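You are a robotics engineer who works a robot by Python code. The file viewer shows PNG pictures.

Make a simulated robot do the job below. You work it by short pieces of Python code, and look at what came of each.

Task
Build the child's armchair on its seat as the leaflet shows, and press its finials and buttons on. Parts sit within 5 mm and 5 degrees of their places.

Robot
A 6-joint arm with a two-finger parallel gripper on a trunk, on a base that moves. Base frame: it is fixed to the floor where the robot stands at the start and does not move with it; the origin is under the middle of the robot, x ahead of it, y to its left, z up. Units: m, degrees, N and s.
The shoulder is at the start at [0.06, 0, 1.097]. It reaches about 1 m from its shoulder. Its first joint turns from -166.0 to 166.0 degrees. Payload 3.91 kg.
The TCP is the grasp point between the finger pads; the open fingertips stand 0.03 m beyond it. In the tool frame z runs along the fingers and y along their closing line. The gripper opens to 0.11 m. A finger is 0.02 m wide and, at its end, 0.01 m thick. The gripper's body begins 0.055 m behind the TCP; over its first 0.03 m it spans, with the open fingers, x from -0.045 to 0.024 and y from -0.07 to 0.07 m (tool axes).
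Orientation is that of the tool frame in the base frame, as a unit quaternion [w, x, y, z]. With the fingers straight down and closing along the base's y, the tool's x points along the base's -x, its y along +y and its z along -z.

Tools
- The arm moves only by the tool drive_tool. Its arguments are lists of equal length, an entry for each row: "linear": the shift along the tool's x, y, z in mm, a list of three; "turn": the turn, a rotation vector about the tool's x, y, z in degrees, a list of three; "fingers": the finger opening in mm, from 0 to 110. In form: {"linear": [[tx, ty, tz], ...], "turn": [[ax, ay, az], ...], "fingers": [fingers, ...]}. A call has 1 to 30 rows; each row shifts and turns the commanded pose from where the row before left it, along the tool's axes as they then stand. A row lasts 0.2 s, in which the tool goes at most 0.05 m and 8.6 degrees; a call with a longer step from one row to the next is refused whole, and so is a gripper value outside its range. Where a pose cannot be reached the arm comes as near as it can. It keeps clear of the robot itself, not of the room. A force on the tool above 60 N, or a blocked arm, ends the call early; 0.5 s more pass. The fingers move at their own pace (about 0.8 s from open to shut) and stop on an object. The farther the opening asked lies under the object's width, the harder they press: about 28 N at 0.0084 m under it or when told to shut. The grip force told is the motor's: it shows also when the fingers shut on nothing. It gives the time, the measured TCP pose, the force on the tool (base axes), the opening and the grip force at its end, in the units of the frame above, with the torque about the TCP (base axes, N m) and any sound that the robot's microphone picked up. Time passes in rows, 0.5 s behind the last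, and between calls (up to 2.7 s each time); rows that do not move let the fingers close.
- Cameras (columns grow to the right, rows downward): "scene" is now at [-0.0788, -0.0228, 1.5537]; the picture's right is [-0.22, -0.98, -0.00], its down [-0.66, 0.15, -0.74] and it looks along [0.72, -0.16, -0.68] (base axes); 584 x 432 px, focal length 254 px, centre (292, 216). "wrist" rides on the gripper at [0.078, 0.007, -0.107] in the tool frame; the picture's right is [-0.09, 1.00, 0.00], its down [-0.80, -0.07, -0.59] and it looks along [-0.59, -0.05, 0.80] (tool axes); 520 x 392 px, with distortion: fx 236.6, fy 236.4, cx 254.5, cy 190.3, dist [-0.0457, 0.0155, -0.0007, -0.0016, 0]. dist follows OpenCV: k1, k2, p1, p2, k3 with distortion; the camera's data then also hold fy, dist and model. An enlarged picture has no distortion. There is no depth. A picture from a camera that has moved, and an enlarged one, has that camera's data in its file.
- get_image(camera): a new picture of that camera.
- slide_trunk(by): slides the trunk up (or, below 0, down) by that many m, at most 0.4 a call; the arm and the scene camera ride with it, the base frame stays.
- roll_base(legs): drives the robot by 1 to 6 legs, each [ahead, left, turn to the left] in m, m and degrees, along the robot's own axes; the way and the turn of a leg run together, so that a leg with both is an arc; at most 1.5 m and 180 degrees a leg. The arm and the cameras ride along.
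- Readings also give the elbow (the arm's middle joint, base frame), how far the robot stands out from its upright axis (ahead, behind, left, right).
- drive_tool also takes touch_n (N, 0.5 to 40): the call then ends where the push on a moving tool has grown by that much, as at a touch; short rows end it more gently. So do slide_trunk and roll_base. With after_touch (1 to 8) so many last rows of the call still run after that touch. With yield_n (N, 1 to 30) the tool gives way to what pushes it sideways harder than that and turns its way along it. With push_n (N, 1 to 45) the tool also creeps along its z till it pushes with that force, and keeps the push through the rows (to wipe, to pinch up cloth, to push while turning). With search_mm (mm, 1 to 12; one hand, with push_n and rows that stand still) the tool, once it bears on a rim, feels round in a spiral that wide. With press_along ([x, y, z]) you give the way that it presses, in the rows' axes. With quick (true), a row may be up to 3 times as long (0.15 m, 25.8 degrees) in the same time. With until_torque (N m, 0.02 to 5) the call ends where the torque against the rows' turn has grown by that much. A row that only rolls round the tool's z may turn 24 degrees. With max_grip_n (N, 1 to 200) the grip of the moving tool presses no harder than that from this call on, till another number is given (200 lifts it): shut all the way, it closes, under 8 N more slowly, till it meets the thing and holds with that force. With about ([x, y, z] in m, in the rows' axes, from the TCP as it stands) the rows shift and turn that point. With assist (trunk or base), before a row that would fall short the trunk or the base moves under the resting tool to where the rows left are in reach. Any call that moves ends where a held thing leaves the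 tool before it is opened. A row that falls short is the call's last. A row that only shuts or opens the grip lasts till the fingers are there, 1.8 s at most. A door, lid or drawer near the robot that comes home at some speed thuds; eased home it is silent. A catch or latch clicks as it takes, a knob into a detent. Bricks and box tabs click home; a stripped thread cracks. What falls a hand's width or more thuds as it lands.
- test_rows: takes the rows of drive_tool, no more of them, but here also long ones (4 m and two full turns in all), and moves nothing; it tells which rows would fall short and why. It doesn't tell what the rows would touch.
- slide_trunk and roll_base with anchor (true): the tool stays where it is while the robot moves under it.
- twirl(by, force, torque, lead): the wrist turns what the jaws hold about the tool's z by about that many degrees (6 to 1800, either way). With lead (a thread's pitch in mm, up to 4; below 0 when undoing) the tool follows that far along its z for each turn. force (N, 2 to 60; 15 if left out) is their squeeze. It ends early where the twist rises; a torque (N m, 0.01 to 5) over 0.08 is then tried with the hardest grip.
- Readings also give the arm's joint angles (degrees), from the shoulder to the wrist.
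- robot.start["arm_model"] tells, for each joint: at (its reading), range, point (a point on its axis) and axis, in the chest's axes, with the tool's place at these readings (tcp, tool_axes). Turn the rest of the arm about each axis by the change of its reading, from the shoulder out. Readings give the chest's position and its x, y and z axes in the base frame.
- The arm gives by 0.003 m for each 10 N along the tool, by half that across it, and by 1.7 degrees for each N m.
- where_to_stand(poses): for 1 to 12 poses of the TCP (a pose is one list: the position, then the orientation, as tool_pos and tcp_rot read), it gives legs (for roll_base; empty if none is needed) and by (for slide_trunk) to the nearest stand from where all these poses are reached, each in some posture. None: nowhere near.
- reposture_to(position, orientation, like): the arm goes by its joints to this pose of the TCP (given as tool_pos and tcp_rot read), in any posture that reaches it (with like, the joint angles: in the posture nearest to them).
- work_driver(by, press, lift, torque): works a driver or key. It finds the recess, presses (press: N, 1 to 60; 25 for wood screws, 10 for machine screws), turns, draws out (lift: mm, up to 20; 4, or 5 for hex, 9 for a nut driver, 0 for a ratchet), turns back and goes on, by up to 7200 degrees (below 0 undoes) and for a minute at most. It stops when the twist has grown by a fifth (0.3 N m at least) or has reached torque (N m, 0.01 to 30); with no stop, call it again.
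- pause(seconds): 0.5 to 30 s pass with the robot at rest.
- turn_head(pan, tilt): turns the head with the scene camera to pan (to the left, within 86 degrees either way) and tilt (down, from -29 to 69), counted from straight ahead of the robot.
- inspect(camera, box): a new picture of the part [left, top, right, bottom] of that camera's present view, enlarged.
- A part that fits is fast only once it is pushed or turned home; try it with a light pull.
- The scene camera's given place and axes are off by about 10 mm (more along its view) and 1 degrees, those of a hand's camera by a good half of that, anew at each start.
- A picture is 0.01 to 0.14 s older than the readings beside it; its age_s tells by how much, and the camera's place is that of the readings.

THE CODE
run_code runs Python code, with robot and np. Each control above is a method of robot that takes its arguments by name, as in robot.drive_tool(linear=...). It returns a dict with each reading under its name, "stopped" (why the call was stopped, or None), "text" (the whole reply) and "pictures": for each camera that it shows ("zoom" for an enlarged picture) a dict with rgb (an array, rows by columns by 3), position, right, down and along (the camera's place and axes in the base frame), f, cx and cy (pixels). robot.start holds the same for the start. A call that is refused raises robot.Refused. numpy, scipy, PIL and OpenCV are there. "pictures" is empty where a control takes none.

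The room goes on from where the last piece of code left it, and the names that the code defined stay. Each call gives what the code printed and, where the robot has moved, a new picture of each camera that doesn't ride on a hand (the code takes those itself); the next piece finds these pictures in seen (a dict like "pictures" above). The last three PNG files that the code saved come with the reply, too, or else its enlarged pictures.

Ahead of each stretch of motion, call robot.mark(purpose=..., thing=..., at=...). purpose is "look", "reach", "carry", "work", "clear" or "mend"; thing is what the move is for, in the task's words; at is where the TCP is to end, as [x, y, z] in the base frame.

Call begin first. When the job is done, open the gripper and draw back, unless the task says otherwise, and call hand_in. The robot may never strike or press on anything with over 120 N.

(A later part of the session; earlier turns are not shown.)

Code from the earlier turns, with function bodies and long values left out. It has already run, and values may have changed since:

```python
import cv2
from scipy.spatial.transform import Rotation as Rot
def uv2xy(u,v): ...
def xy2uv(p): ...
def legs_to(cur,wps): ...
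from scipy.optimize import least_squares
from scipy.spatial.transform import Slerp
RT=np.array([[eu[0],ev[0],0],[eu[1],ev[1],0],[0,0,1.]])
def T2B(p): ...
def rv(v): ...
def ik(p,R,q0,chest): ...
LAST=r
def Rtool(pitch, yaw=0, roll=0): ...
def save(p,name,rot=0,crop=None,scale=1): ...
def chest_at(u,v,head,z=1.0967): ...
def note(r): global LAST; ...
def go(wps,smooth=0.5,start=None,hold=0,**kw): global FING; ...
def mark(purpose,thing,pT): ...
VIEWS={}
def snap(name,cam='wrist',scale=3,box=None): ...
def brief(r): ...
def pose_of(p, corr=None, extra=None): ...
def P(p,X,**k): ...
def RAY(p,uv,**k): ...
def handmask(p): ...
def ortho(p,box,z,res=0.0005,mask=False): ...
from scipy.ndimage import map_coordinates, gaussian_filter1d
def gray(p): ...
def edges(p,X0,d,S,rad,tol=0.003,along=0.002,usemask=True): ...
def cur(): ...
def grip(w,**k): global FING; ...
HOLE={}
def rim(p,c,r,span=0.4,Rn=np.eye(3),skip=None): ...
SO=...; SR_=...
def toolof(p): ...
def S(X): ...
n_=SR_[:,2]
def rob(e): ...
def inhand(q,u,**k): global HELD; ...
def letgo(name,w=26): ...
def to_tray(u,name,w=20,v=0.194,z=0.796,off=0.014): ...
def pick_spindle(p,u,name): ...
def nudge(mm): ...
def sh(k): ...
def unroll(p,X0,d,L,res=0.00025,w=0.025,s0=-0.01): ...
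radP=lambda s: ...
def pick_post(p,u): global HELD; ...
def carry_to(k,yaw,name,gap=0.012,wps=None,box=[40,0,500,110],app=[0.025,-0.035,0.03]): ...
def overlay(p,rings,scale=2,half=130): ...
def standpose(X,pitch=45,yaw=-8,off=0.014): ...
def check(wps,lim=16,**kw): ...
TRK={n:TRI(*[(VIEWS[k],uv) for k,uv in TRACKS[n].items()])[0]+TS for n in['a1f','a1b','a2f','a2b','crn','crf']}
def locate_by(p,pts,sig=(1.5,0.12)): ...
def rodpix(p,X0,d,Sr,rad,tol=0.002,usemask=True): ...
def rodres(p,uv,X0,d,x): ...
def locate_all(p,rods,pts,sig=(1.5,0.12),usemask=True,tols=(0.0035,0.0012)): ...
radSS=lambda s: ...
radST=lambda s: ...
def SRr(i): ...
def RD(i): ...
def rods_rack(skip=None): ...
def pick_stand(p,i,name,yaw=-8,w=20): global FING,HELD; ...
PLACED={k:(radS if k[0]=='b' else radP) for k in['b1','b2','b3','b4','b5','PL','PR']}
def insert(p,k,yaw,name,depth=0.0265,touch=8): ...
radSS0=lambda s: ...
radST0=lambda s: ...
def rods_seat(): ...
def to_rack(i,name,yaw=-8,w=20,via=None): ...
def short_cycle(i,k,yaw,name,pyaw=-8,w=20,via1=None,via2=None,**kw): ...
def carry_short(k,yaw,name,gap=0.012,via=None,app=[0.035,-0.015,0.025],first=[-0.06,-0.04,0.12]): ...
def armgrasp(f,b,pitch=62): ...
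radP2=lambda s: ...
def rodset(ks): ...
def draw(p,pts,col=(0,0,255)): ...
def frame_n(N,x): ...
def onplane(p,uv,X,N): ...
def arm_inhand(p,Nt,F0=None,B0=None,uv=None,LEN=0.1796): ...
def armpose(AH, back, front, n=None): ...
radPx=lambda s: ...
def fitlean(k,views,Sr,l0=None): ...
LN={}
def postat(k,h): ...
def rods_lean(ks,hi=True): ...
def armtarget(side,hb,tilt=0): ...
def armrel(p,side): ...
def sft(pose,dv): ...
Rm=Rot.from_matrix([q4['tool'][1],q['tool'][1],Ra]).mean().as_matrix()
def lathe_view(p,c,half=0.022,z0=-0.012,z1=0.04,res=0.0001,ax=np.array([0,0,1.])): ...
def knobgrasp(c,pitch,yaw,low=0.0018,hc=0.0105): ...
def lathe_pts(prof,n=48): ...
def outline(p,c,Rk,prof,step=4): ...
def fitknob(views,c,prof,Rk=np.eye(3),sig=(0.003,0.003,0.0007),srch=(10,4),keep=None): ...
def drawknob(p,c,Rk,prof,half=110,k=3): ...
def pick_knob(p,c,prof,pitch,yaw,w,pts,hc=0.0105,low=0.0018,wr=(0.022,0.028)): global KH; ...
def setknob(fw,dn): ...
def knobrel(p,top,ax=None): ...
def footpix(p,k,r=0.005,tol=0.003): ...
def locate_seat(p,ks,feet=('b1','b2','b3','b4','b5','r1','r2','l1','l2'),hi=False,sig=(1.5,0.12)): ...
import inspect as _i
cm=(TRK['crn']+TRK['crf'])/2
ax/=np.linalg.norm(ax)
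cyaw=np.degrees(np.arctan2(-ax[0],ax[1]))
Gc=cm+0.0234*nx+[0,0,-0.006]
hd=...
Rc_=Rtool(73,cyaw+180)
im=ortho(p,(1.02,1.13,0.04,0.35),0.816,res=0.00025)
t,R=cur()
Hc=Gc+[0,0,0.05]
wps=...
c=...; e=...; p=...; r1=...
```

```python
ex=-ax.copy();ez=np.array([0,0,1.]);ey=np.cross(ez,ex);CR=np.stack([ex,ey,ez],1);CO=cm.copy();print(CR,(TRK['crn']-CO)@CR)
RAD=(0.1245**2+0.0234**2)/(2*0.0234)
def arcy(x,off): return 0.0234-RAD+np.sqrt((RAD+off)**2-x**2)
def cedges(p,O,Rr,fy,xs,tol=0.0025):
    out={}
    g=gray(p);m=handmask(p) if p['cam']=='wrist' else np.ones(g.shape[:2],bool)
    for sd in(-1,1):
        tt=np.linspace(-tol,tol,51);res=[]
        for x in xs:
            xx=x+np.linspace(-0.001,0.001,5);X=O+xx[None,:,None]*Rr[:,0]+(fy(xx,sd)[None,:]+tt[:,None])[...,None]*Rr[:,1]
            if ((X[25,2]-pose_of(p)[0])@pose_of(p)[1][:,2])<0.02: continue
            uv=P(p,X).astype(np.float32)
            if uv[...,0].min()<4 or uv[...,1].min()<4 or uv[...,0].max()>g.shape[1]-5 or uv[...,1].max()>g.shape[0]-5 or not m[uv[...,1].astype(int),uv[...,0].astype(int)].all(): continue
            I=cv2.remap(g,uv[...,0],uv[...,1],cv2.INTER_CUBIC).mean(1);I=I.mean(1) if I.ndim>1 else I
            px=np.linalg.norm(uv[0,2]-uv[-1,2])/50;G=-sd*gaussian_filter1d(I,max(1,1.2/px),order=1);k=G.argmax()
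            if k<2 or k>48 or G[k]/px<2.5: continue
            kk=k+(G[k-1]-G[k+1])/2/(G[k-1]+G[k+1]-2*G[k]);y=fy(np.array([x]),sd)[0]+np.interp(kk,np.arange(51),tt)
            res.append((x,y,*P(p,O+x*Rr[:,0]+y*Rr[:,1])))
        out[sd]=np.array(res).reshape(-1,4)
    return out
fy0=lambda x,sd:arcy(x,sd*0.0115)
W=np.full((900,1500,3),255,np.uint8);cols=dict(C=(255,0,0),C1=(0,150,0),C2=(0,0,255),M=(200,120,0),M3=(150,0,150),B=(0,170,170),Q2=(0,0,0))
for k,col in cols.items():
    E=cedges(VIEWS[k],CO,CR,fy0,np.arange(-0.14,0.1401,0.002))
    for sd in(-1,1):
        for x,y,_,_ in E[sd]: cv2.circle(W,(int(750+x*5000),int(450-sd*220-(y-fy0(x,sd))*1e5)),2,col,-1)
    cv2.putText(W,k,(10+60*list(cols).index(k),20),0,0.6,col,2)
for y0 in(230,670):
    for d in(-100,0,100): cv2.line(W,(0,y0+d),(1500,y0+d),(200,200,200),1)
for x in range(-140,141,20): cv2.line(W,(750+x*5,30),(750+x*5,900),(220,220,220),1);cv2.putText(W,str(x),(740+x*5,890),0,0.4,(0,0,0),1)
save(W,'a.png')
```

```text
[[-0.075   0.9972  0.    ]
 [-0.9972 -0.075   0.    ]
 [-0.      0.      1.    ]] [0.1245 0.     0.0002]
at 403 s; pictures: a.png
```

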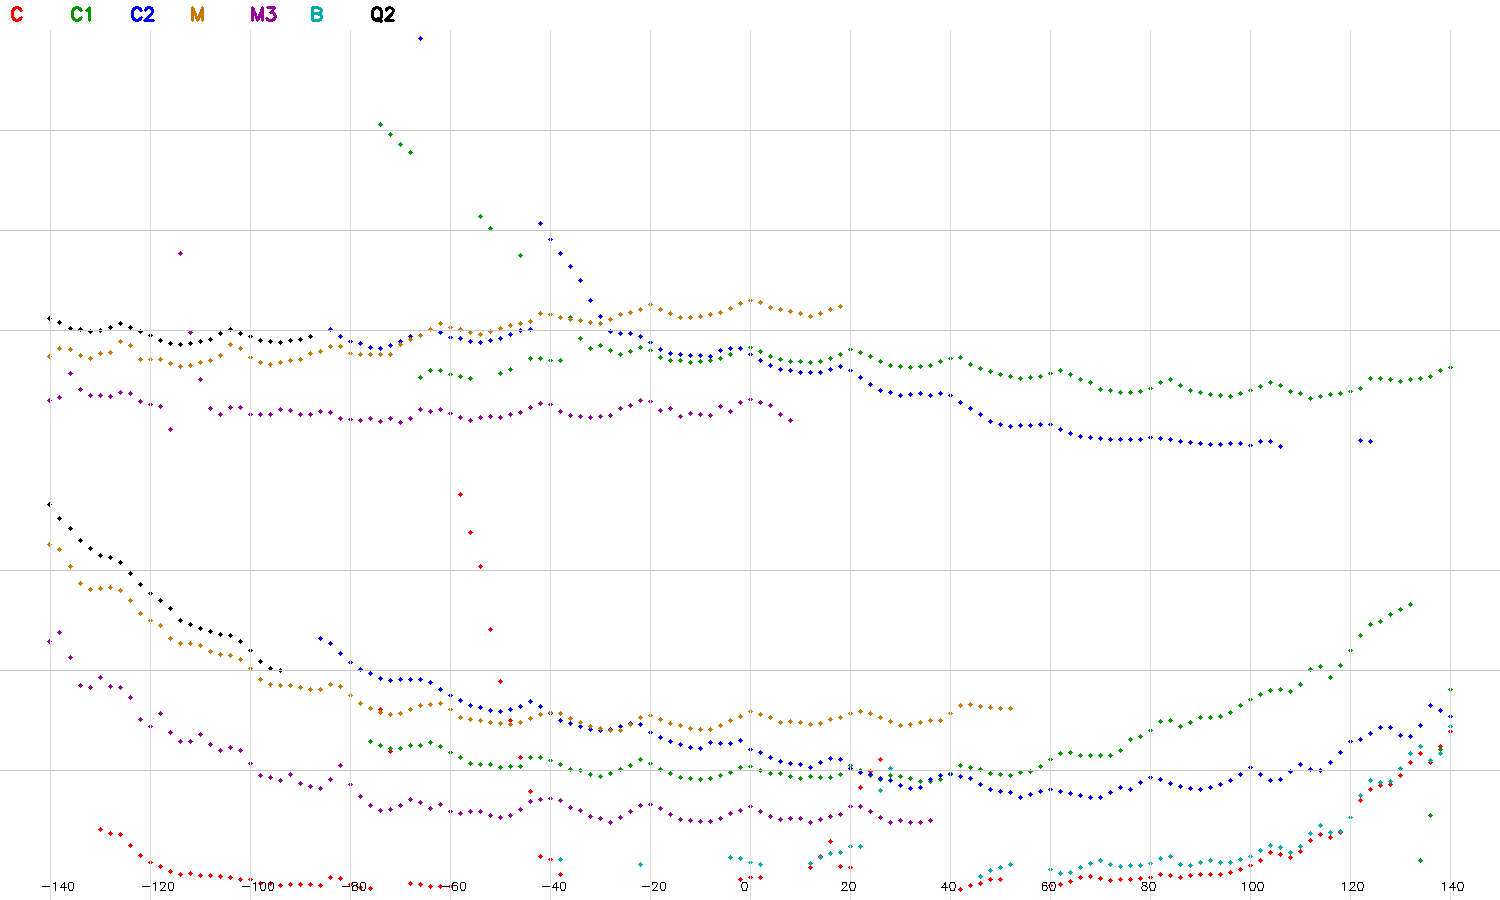

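```python
def fyp(x,sd,m):
    kn=np.arange(-7,8)*m[2];return np.interp(x,kn,m[0]*(1-(kn/0.1246)**2))+sd*m[1]
CM=np.array([0.023,0.0115,0.02085]);ks=['C1','C2','M','M3','Q2'];ex0={k:VIEWS[k].get('extra',np.zeros(6)).copy() for k in ks};EXs={k:ex0[k].copy() for k in ks}
def onpl(p,uv,O,Rr,x):
    o,d=RAY(p,uv,extra=x);X=o+d*(((O-o)@Rr[:,2])/(d@Rr[:,2]))[...,None];return (X-O)@Rr,np.linalg.norm(X-o,axis=-1)
for tol in(0.0025,0.0007):
    ob={}
    for k in ks:
        v=VIEWS[k];v['extra']=EXs[k];E=cedges(v,CO,CR,lambda x,sd:fyp(x,sd,CM),np.arange(-0.14,0.1401,0.001),tol);H=[]
        for sx in(-1,1):
            X=CO+sx*0.1246*CR[:,0];uv=P(v,X)
            if 30<uv[0]<1590 and 30<uv[1]<1190 and handmask(v)[int(uv[1]),int(uv[0])] and (X-pose_of(v)[0])@pose_of(v)[1][:,2]>0:
                c,r1,e=rim(v,X,0.0067,span=0.7);c,r1,e=rim(v,c,r1,span=0.25)
                if e<0.1: H.append((X,P(v,c)))
        ob[k]=(E,H)
    def f(z):
        m=z[:3]/1000;out=[]
        for i,k in enumerate(ks):
            v=VIEWS[k];x=z[3+6*i:9+6*i];E,H=ob[k]
            for sd in(-1,1):
                if len(E[sd]): q,d=onpl(v,E[sd][:,2:],CO,CR,x);out.append(rob((q[:,1]-fyp(q[:,0],sd,m))/d*v['f']/0.25)*0.5)
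            for X,uv in H: out.append((P(v,X,extra=x)-uv)/0.25)
            out.append((x-ex0[k])/np.repeat([1.5,0.15],3))
        return np.concatenate(out)
    s=least_squares(f,np.r_[CM*1000,np.concatenate([EXs[k] for k in ks])]);CM=s.x[:3]/1000
    for i,k in enumerate(ks): EXs[k]=s.x[3+6*i:9+6*i]
    print(CM*1000,s.cost,len(s.fun))
for k in ks: VIEWS[k]['extra']=EXs[k];print(k,EXs[k].round(2),len(ob[k][1]),((toolof(VIEWS[k])[0]-CO)@CR*1000).round(1),((VIEWS[k]['tool'][0]-CO)@CR*1000).round(1))
W=np.full((900,1500,3),255,np.uint8)
for k in ks:
    E,H=ob[k]
    for sd in(-1,1):
        q,d=onpl(VIEWS[k],E[sd][:,2:],CO,CR,EXs[k])
        for x,y,_ in q: cv2.circle(W,(int(750+x*5000),int(450-sd*220-(y-sd*CM[1]-CM[0]*(1-(x/0.1246)**2))*4e5)),2,cols[k],-1)
for x in range(-7,8): cv2.line(W,(int(750+x*CM[2]*5000),30),(int(750+x*CM[2]*5000),900),(200,200,200),1)
save(W,'a.png')
```

```text
[22.9642 11.3811 20.901 ] 69.04115623745639 1711
[22.9779 11.3833 20.9002] 25.746698976531516 1721
C1 [-0.82 -0.48  0.52 -0.09  0.06  0.02] 1 [ 0.9 21.5 78.5] [ 0.3 20.9 78.6]
C2 [-0.59 -1.82  0.27 -0.06 -0.05 -0.01] 1 [ 0.8 24.3 46.1] [-0.4 23.7 44.9]
M [-1.03 -0.4  -1.44  0.    0.03  0.08] 1 [  -2.2 -136.4   76.4] [  -3.2 -135.5   75.2]
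M3 [-0.11 -0.99 -1.29 -0.07 -0.01  0.05] 1 [  41.2 -145.1   35. ] [  40.4 -145.1   33.8]
Q2 [-0.52  0.97 -2.82  0.1  -0.04  0.03] 1 [-173.1   35.8   30.7] [-175.7   36.9   29.7]
at 403 s; pictures: a.png
```

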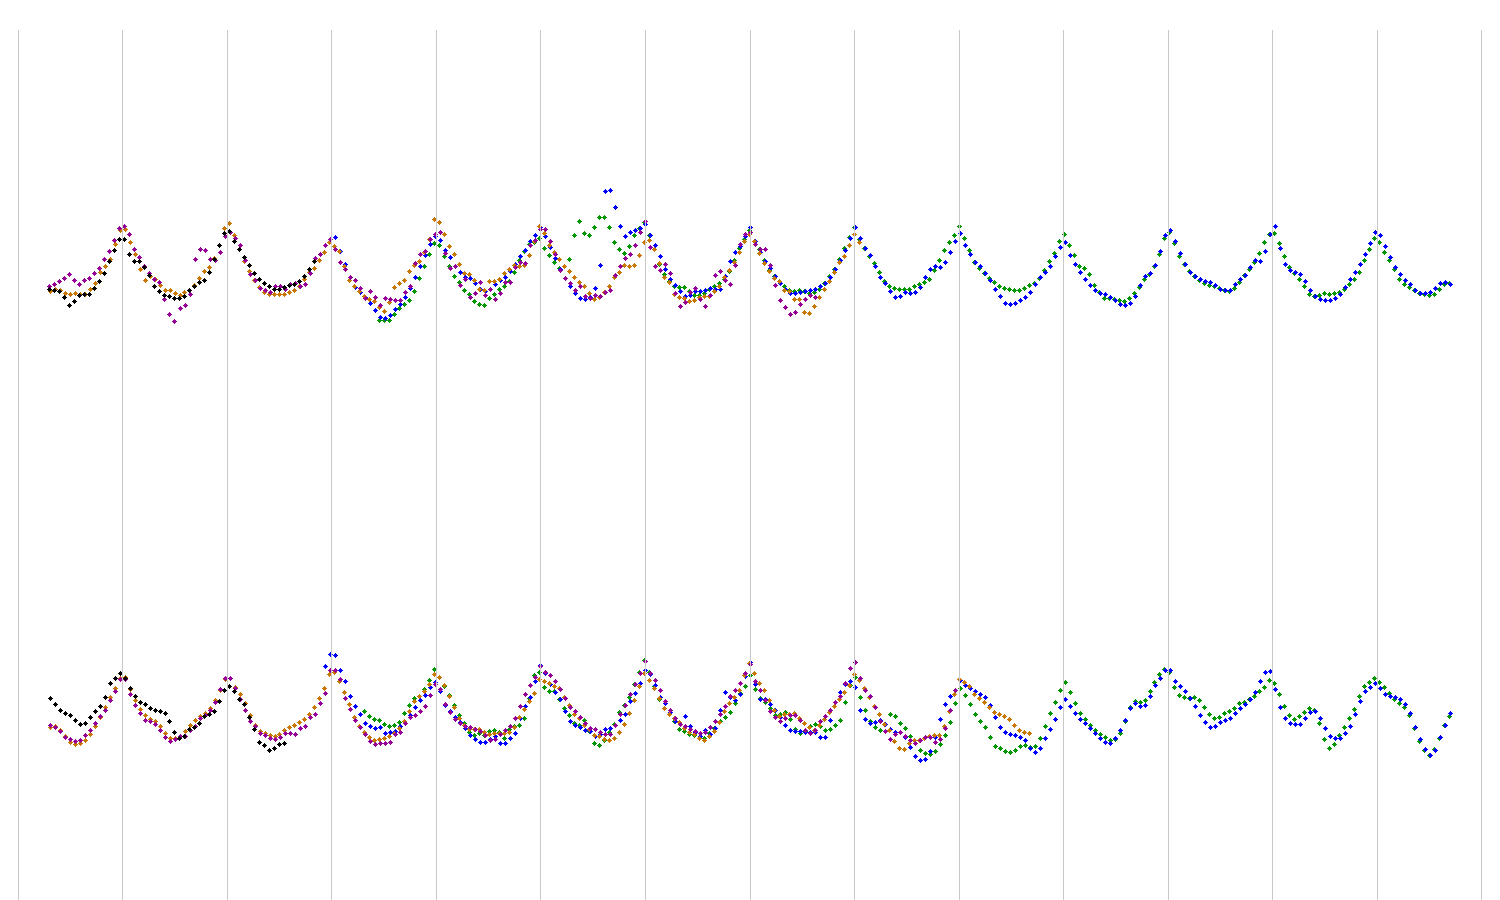

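```python
def crest_inhand(v,H0,tols=(0.002,0.0006),sig=(2,2,2,0.5,0.5,0.7)):
    # H0=(origin,axes) of the rail's top-face frame in the tool frame
    t,R=toolof(v);z=np.zeros(6);fr=lambda z:(t+R@(H0[0]+H0[1]@z[:3]/1000),R@H0[1]@rv(z[3:]))
    for tol in tols:
        E=cedges(v,*fr(z),lambda x,sd:fyp(x,sd,CM),np.arange(-0.14,0.1401,0.0007),tol)
        def f(z):
            out=[]
            for sd in(-1,1):
                q,d=onpl(v,E[sd][:,2:],*fr(z),None);out.append(rob((q[:,1]-fyp(q[:,0],sd,CM))/d*v['f']/0.25)*0.5)
            return np.concatenate(out+[z/np.array(sig)])
        s=least_squares(f,z);z=s.x
    O,Rr=fr(z);sd_=np.sqrt(np.diag(np.linalg.inv(s.jac.T@s.jac)))
    print('in hand',z.round(2),'+-',sd_.round(2),'n',[len(E[k]) for k in E],'x',[E[k][[0,-1],0].round(3) for k in E],'cost',round(s.cost,1),'TCP in rail',((t-O)@Rr*1000).round(2))
    return (R.T@(O-t),R.T@Rr)
p=VIEWS['C2'];Gc=CO+CR@np.array([-0.0035,0.0229,-0.006])
r=go([(Gc+[0,0,0.03],Rc_,44,0.025),(Gc,Rc_,44,0.025)],start=toolof(p),smooth=0.2,touch_n=5)
assert not r['stopped']
p=snap('C3');t,R=toolof(p);H3=crest_inhand(p,(R.T@(CO-t),R.T@CR))
tc=-H3[0]@H3[1];assert abs(tc[1]-0.0229)<0.003 and abs(tc[0]+0.0035)<0.005
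r=grip(0)
p=snap('C4');t,R=toolof(p);CH=crest_inhand(p,(H3[0]+np.array([0,1,0])*(tc[1]-0.0229),H3[1]));save(p,'a.png');print(CH)
```

```text
t 405.5 T [1.0803 0.2057 0.8076] pitch 73.2 yaw 175.6 roll -0.1 F [0.6 0.2 0.3] M [ 0.   -0.04  0.  ] w 0.0441 0.0  
in hand [-1.42 -0.38 -2.15 -0.05 -0.04  0.06] +- [0.27 0.01 0.06 0.24 0.07 0.05] n [180, 227] x [array([-0.102,  0.058]), array([-0.1  ,  0.058])] cost 36.4 TCP in rail [-2.65 23.28 -6.03]
t 406.7 T [1.0801 0.2046 0.8089] pitch 73.2 yaw 175.6 roll 0.2 F [-0.3  0.1  0.3] M [ 0.13 -0.06  0.05] w 0.0235 28.1  
   > mean force: [0.0, -0.21, -0.11]
in hand [-0.39  0.32 -0.15  0.06  0.18 -0.06] +- [0.28 0.02 0.08 0.32 0.1  0.05] n [141, 112] x [array([-0.101,  0.06 ]), array([-0.099,  0.06 ])] cost 7.6 TCP in rail [-2.27 22.57 -5.91]
(array([-0.0039, -0.0226, -0.0049]), array([[-0.9567,  0.0018, -0.2909],
       [ 0.0026,  1.    , -0.0025],
       [ 0.2909, -0.0032, -0.9567]]))
at 407 s; pictures: scene, a.png
```

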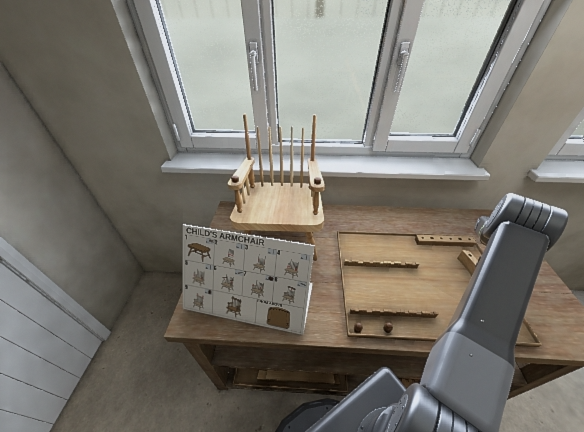

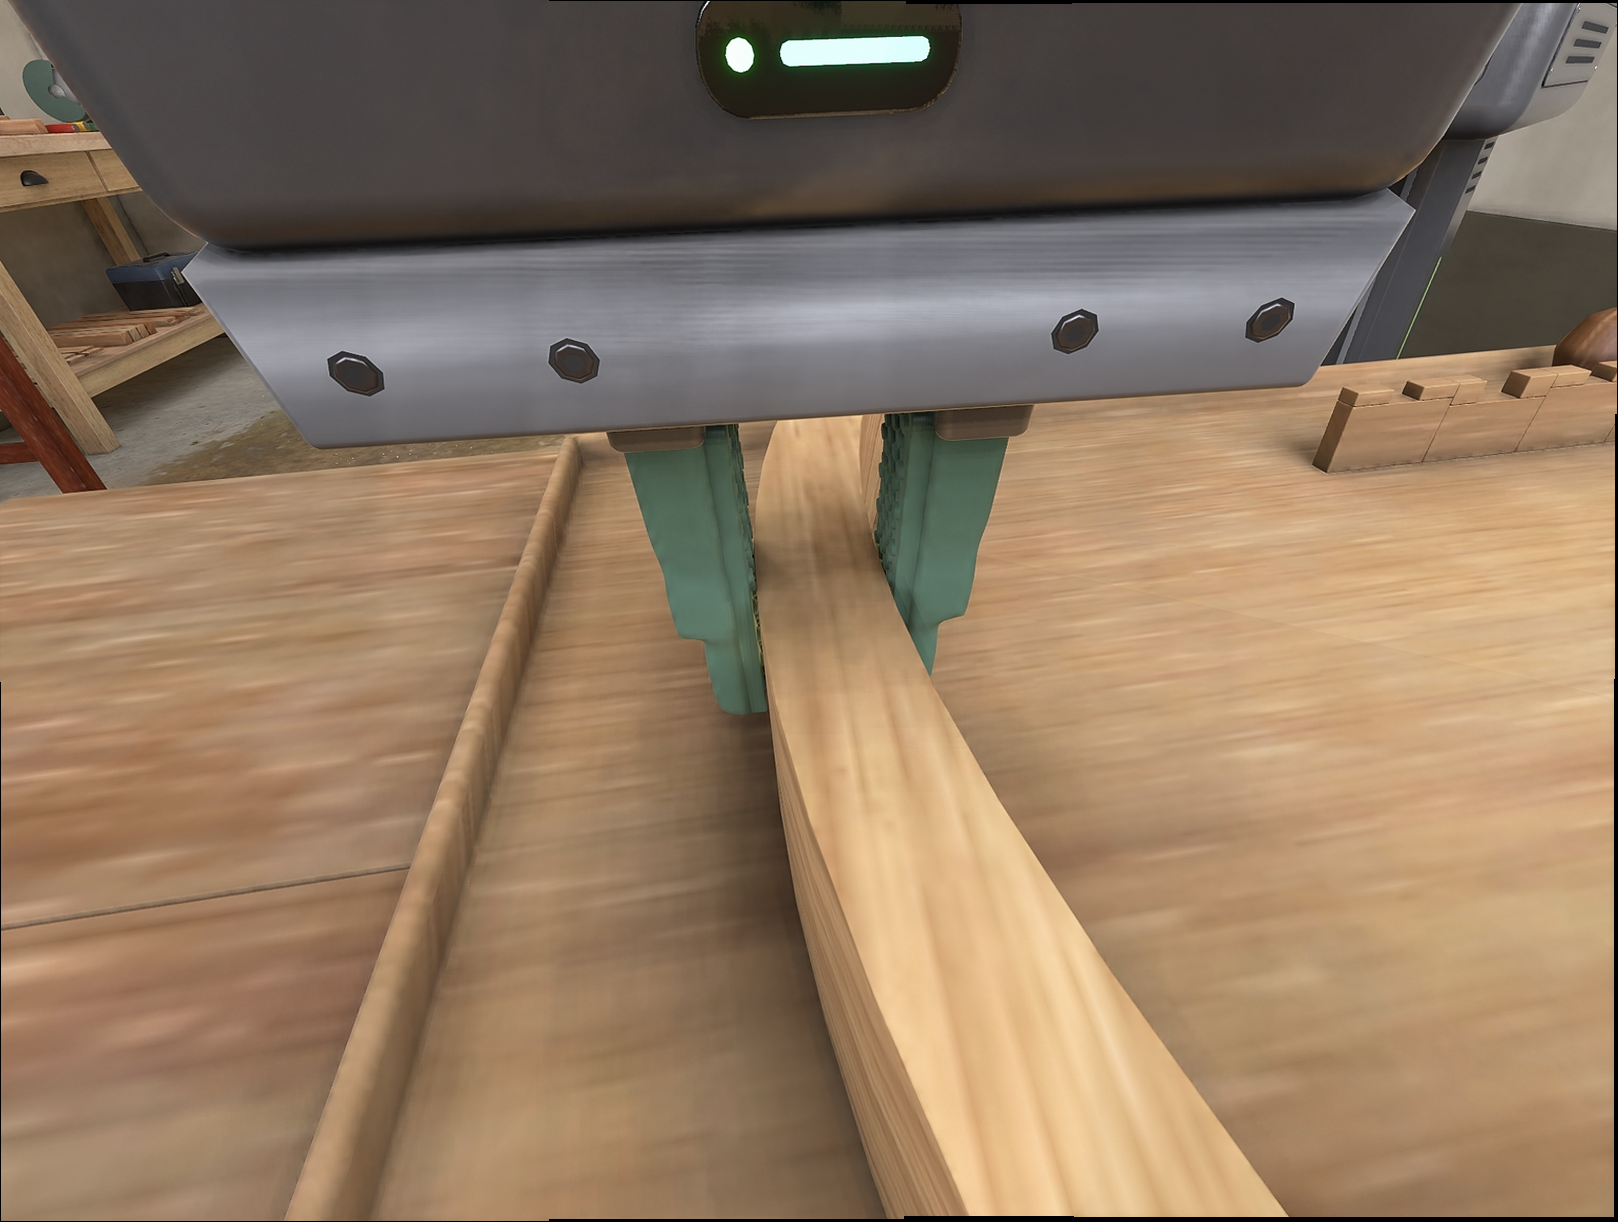

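```python
ps=VIEWS['S_d'];locate_seat(ps,['b1','b2','b3','b4','b5','l1','l2'],feet=('b1','b2','b3','b4','b5','l1','l2'),sig=(4,0.3))
LN0={k:LN[k].copy() for k in LN};print({k:(v*1000).round(1) for k,v in LN.items()})
def fitlean2(k,views,Sr,l0,sig=(0.03,0.006)):
    rad=PLACED[k];X0=HOLE[k]-0.013*n_;l=np.array(l0);r2=lambda s:rad(s+0.013)
    for tol in(0.004,0.0012):
        d=n_+SR_[:,:2]@l;ob=[(v,rodpix(v,X0,d,Sr,r2,tol,usemask=v['cam']=='wrist')) for v in views];ob=[(v,u) for v,u in ob if len(u)>2]
        f=lambda l:np.concatenate([rob(rodres(v,u,X0,n_+SR_[:,:2]@l,v.get('extra',np.zeros(6)))/2e-4) for v,u in ob]+[(l-l0)/np.array(sig)])
        s=least_squares(f,l,x_scale=1e-3);l=s.x
    print(k,'lean mrad',(l*1000).round(1),[len(u) for v,u in ob],'med',np.median(np.abs(s.fun)).round(2));return l
SRP=np.r_[np.arange(0.155,0.24,0.005),np.arange(0.256,0.308,0.004)];SRB=np.arange(0.12,0.255,0.006)
UP=['PL','b1','b2','b3','b4','b5','PR']
for k in UP: LN[k]=fitlean2(k,[ps],SRP if k[0]=='P' else SRB,LN0[k],sig=(0.03,0.003))
print([S(postat(k,0.301)).round(1) for k in('PL','PR')],[(S(postat(k,0.252))-S(HOLE[k])).round(1) for k in UP])
def crestpose(O,Rr): # tool pose that puts the rail's top-face frame at O,Rr
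    R=Rr@CH[1].T;return O-R@CH[0],R
F=(-0.335,0.35,69.6)
for h in(0.235,0.311,0.33):
    G,R=crestpose(SO+SR_@np.array([0,0.006,h+0.0495]),SR_);q,e=ik(T2B(G),RT@R,[65,45,0,47,-13,75,27],chest_at(*F,1.1226));print(h,G,np.round(q),round(e,2))
Rcar=CH[1].T;Tc=np.array([0.03,0.55,1.35]);q,e=ik(T2B(Tc),RT@Rcar,[65,45,0,47,-13,75,27],chest_at(*F,1.1226));print(np.round(q),e)
x,y,hd=LAST['robot x, y, heading'];b0=np.array([*xy2uv(x,y),0]);Rz=rv([0,0,hd-F[2]]);Tc0=b0+Rz@(Tc-[F[0],F[1],0]);Rc0=Rz@Rcar;print(b0,Tc0)
t,R=cur();Rm=Slerp([0,1],Rot.from_matrix([R,Rc0]))
wpsC=[(t+[0,0,0.05],R,0,0.09),(np.array([1.07,0.10,1.0]),Rm(0.2).as_matrix(),0,0.2),(np.array([1.05,-0.2,1.2]),Rm(0.6).as_matrix(),0,0.22),(Tc0,Rc0,0,0.2)]
check(wpsC)
LEG=legs_to(LAST['robot x, y, heading'],[(*uv2xy(-0.15,-0.37),hd),(*uv2xy(-0.37,-0.14),hd+27),(*uv2xy(F[0],F[1]),F[2])]);print(LEG)
```

```text
located: rods [10, 10, 10, 9, 10, 13, 16] feet ['b1', 'b2', 'b3', 'b4', 'b5', 'l1', 'l2'] [-1.48 -0.52 -0.03 -0.02  0.05  0.02] cost 4.2
{'PL': array([-8.3, 21.2]), 'PR': array([ 1.1, 24. ]), 'SL': array([3.8, 6. ]), 'SR': array([-0.4, 18.4]), 'l1': array([-0.8, 19.3]), 'l2': array([-3.3, 20.8]), 'r1': array([-1.3, 19.8]), 'r2': array([-1.4, 19.2]), 'b1': array([ 0.2, 11.5]), 'b2': array([ 1.2, 16.1]), 'b3': array([-0.4, 10. ]), 'b4': array([ 3.5, 17.1]), 'b5': array([ 2.3, 13.6])}
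PL lean mrad [-4.9 21.2] [30] med 0.74
b1 lean mrad [-0.2 11.5] [23] med 0.58
b2 lean mrad [ 1.  16.1] [23] med 0.51
b3 lean mrad [-1.1 10. ] [22] med 0.61
b4 lean mrad [ 4.8 17.1] [23] med 0.5
b5 lean mrad [ 3.2 13.6] [18] med 0.89
PR lean mrad [ 0.4 24. ] [30] med 0.61
[array([-126.1,    6.8,  301.1]), array([124.7,   7.4, 301.3])] [array([ -1.3,   5.6, 252. ]), array([ -0. ,   3.1, 252. ]), array([  0.3,   4.3, 252. ]), array([ -0.3,   2.7, 252. ]), array([  1.3,   4.5, 252. ]), array([  0.8,   3.6, 252. ]), array([  0.1,   6.4, 252. ])]
0.235 [0.3341 0.6183 1.2124] [ 64.  49.   0.  42. -13.  77.  27.] 0.0
0.311 [0.3342 0.6261 1.288 ] [ 63.  49.   0.  28. -13.  90.  25.] 0.0
0.33 [0.3342 0.628  1.3069] [ 63.  50.   0.  24. -13.  93.  24.] 0.0
[ 55.   3.   0.  83. -10.  81.  36.] 2.2734125676449128e-13
Traceback (most recent call last):
  File "code119", line 20, in <module>
    x,y,hd=LAST['robot x, y, heading'];b0=np.array([*xy2uv(x,y),0]);Rz=rv([0,0,hd-F[2]]);Tc0=b0+Rz@(Tc-[F[0],F[1],0]);Rc0=Rz@Rcar;print(b0,Tc0)
                                                     ~~~~~^^^^^
TypeError: xy2uv() takes 1 positional argument but 2 were given
at 407 s; pictures: none, as the robot has not moved
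```

```python
x,y,hd=LAST['robot x, y, heading'];b0=np.array([*xy2uv(np.array([x,y])),0]);Rz=rv([0,0,hd-F[2]]);Tc0=b0+Rz@(Tc-[F[0],F[1],0]);Rc0=Rz@Rcar;print(b0,Tc0)
t,R=cur();Rm=Slerp([0,1],Rot.from_matrix([R,Rc0]))
wpsC=[(t+[0,0,0.05],R,0,0.09),(np.array([1.07,0.10,1.0]),Rm(0.2).as_matrix(),0,0.2),(np.array([1.05,-0.2,1.2]),Rm(0.6).as_matrix(),0,0.22),(Tc0,Rc0,0,0.2)]
LEG=legs_to(LAST['robot x, y, heading'],[(*uv2xy(-0.15,-0.37),hd),(*uv2xy(-0.37,-0.14),hd+27),(*uv2xy(F[0],F[1]),F[2])]);print(LEG)
if check(wpsC) and abs(b0[0]-0.566)<0.02:
    mark('carry','the crest rail',crestpose(SO+SR_@np.array([0,0.004,0.2845]),SR_)[0])
    r=go(wpsC)
    p=snap('C5');crest_inhand(p,CH);save(p,'a.png')
```

```text
[ 0.5665 -0.3057  0.    ] [ 0.941  -0.4874  1.35  ]
[[-0.6212737059735348, 0.36264579409725567, 0.0], [0.028964282602882724, 0.3199323014613556, 27.0], [0.4889179063335874, 0.08369859501653835, 27.599999999999994]]
OK rows 27 err 0.0 min [-19   2   0  40 -18  69  35] max [ 55  82   0  93  -9  81 152] step [6 5 0 6 2 1 9] end [ 55   2   0  83 -10  81  35]
t 413.2 T [ 0.9441 -0.4892  1.3483] pitch 73.4 yaw -144.7 roll -0.1 F [ 0.4 -0.5 -1.7] M [-0.01  0.03 -0.05] w 0.0235 27.6  
in hand [-0.77  0.22  0.55 -0.52  0.14 -0.08] +- [0.5  0.02 0.1  0.34 0.1  0.09] n [95, 79] x [array([-0.096,  0.061]), array([-0.098,  0.062])] cost 27.1 TCP in rail [-1.51 22.4  -6.26]
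at 413 s; pictures: scene, a.png
```

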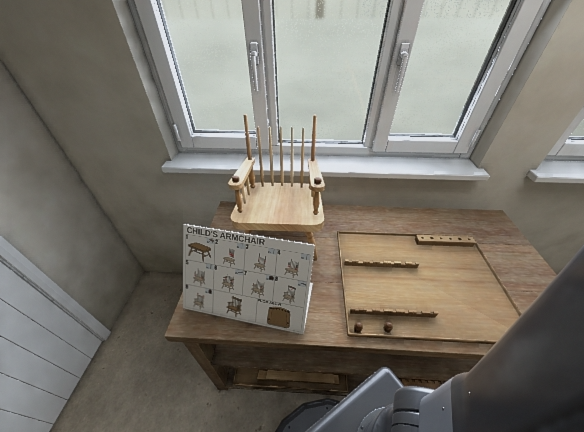

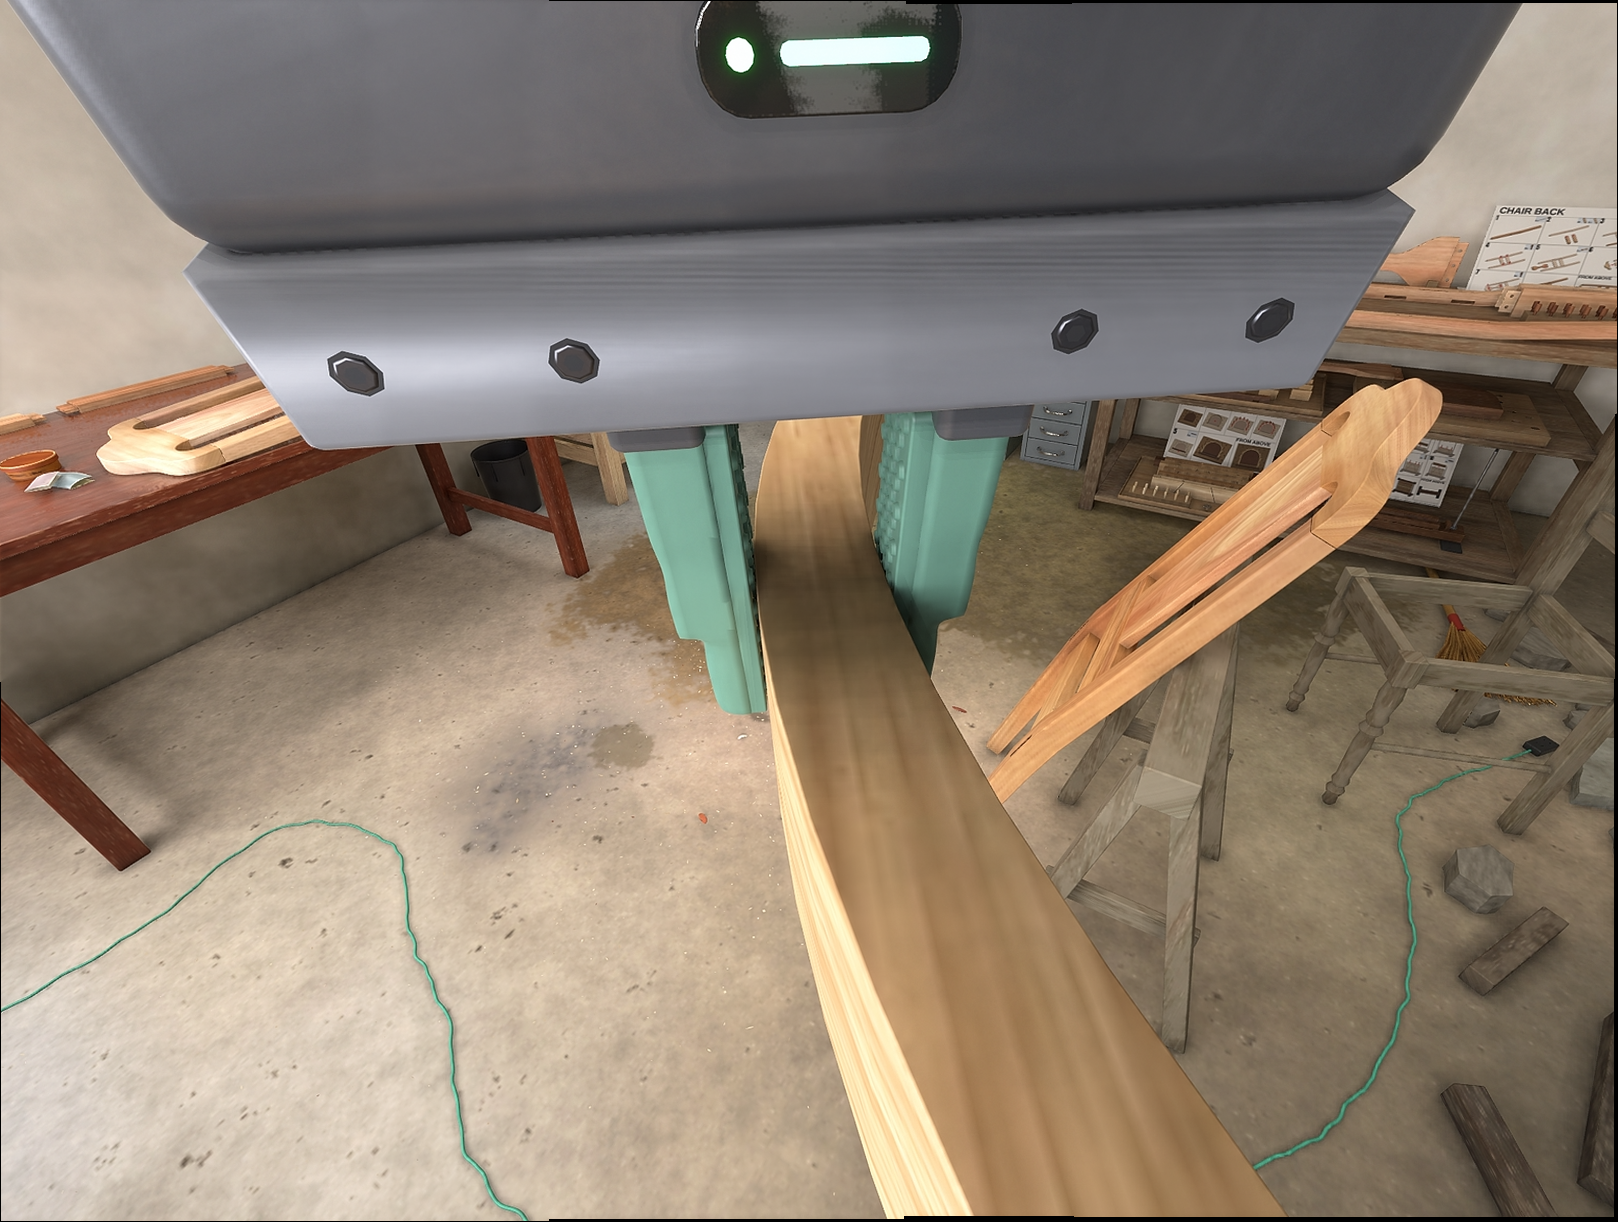

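```python
r=note(robot.roll_base(legs=LEG[:2]));brief(r);x,y,h1=r['robot x, y, heading'];print(xy2uv(np.array([x,y])),h1)
assert not r['stopped']
L3=legs_to(r['robot x, y, heading'],[(*uv2xy(F[0],F[1]),F[2])]);print(L3)
r=note(robot.roll_base(legs=L3));brief(r);x,y,h1=r['robot x, y, heading'];print(xy2uv(np.array([x,y])),h1)
mark('look','the chair\'s posts and spindles',cur()[0])
r=note(robot.turn_head(pan=-52,tilt=34));brief(r)
p=snap('C6');save(p,'a.png')
```

```text
t 419.2 T [ 0.0454 -0.1319  1.3494] pitch 73.3 yaw -117.6 roll -0.1 F [ 0.1 -0.3 -2.3] M [ 0.02 -0.02  0.06] w 0.0235 27.6  
[-0.3737 -0.1379] 41.9
[[0.48770582954925185, 0.08002700765432431, 27.699999999999996]]
t 422.2 T [0.0291 0.553  1.3491] pitch 73.4 yaw -89.7 roll -0.1 F [ 0.2  0.6 -1.6] M [ 0.02 -0.    0.02] w 0.0235 27.8  
[-0.3395  0.3487] 70.2
t 424.5 T [0.0307 0.5542 1.3492] pitch 73.3 yaw -89.7 roll -0.1 F [ 0.   0.2 -2.6] M [ 0.04  0.03 -0.04] w 0.0235 27.8
at 425 s; pictures: scene, a.png
```

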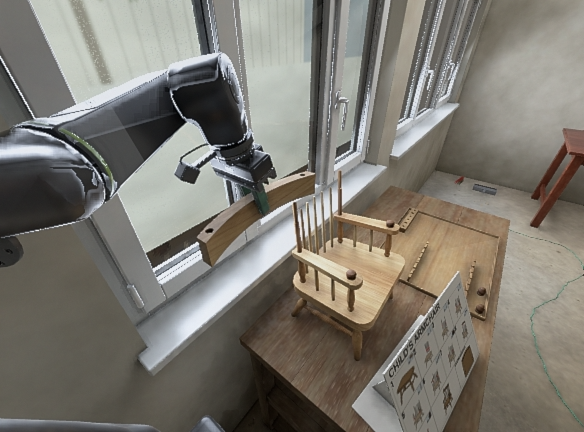

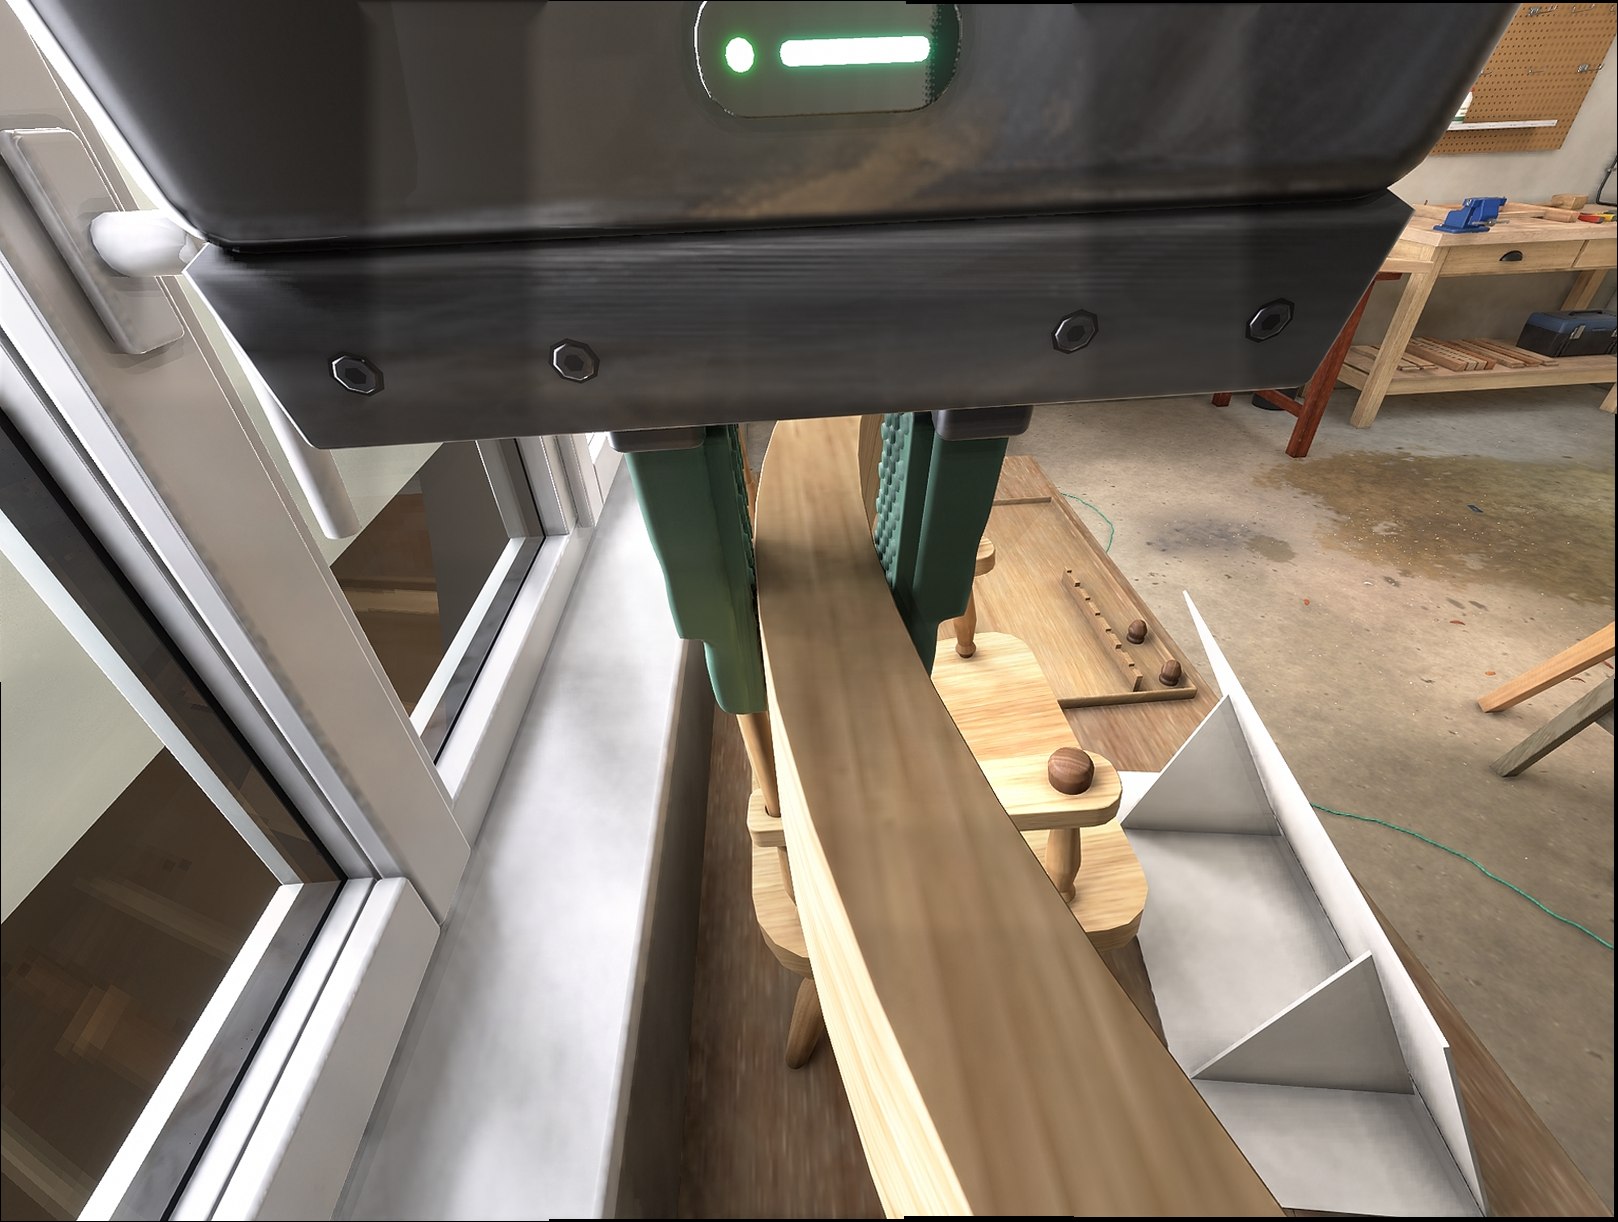

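```python
pe=snap('S_e',cam='scene',scale=6,box=(190,160,415,340));print(pe['rgb'].shape,pose_of(pe)[0])
im=pe['rgb'].copy()
for k in HOLE: cv2.circle(im,tuple(P(pe,HOLE[k]).astype(int)),3,(255,0,0),1)
for k in UP: cv2.circle(im,tuple(P(pe,postat(k,0.301 if k[0]=='P' else 0.252)).astype(int)),3,(0,0,255),1)
t,R=cur();O=t+R@CH[0];Rr=R@CH[1]
for sx in(-1,1): cv2.circle(im,tuple(P(pe,O+sx*0.1246*Rr[:,0]).astype(int)),3,(0,255,0),1)
save(im,'a.png')
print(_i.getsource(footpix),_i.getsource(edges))
```

```text
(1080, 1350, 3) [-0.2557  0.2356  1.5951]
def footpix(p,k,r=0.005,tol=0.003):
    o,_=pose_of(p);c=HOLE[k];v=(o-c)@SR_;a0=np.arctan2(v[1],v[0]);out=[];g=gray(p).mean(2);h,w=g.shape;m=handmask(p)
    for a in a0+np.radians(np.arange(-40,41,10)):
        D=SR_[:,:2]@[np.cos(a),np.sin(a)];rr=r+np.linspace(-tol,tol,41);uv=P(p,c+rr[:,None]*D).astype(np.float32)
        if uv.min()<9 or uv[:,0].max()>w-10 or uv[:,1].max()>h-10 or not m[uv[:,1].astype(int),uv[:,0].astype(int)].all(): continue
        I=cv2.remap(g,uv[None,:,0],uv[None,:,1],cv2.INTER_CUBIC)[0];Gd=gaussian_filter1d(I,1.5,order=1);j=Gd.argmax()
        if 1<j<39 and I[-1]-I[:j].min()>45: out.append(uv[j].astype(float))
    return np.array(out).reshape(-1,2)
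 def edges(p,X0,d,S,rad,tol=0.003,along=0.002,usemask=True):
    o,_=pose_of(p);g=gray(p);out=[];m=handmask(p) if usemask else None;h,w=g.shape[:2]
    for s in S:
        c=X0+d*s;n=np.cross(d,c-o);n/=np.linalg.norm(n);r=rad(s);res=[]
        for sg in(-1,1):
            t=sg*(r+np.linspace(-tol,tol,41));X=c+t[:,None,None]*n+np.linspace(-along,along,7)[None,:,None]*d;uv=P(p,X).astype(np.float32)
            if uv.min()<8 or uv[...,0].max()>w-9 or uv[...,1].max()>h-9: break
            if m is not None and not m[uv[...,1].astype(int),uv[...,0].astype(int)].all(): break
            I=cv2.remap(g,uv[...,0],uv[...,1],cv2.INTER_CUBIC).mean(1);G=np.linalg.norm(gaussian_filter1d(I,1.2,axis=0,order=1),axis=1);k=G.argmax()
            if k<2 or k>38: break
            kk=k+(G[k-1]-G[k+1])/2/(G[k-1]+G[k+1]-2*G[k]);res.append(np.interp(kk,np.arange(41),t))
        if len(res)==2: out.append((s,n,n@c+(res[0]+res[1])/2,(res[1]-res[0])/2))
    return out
at 425 s; pictures: a.png
```

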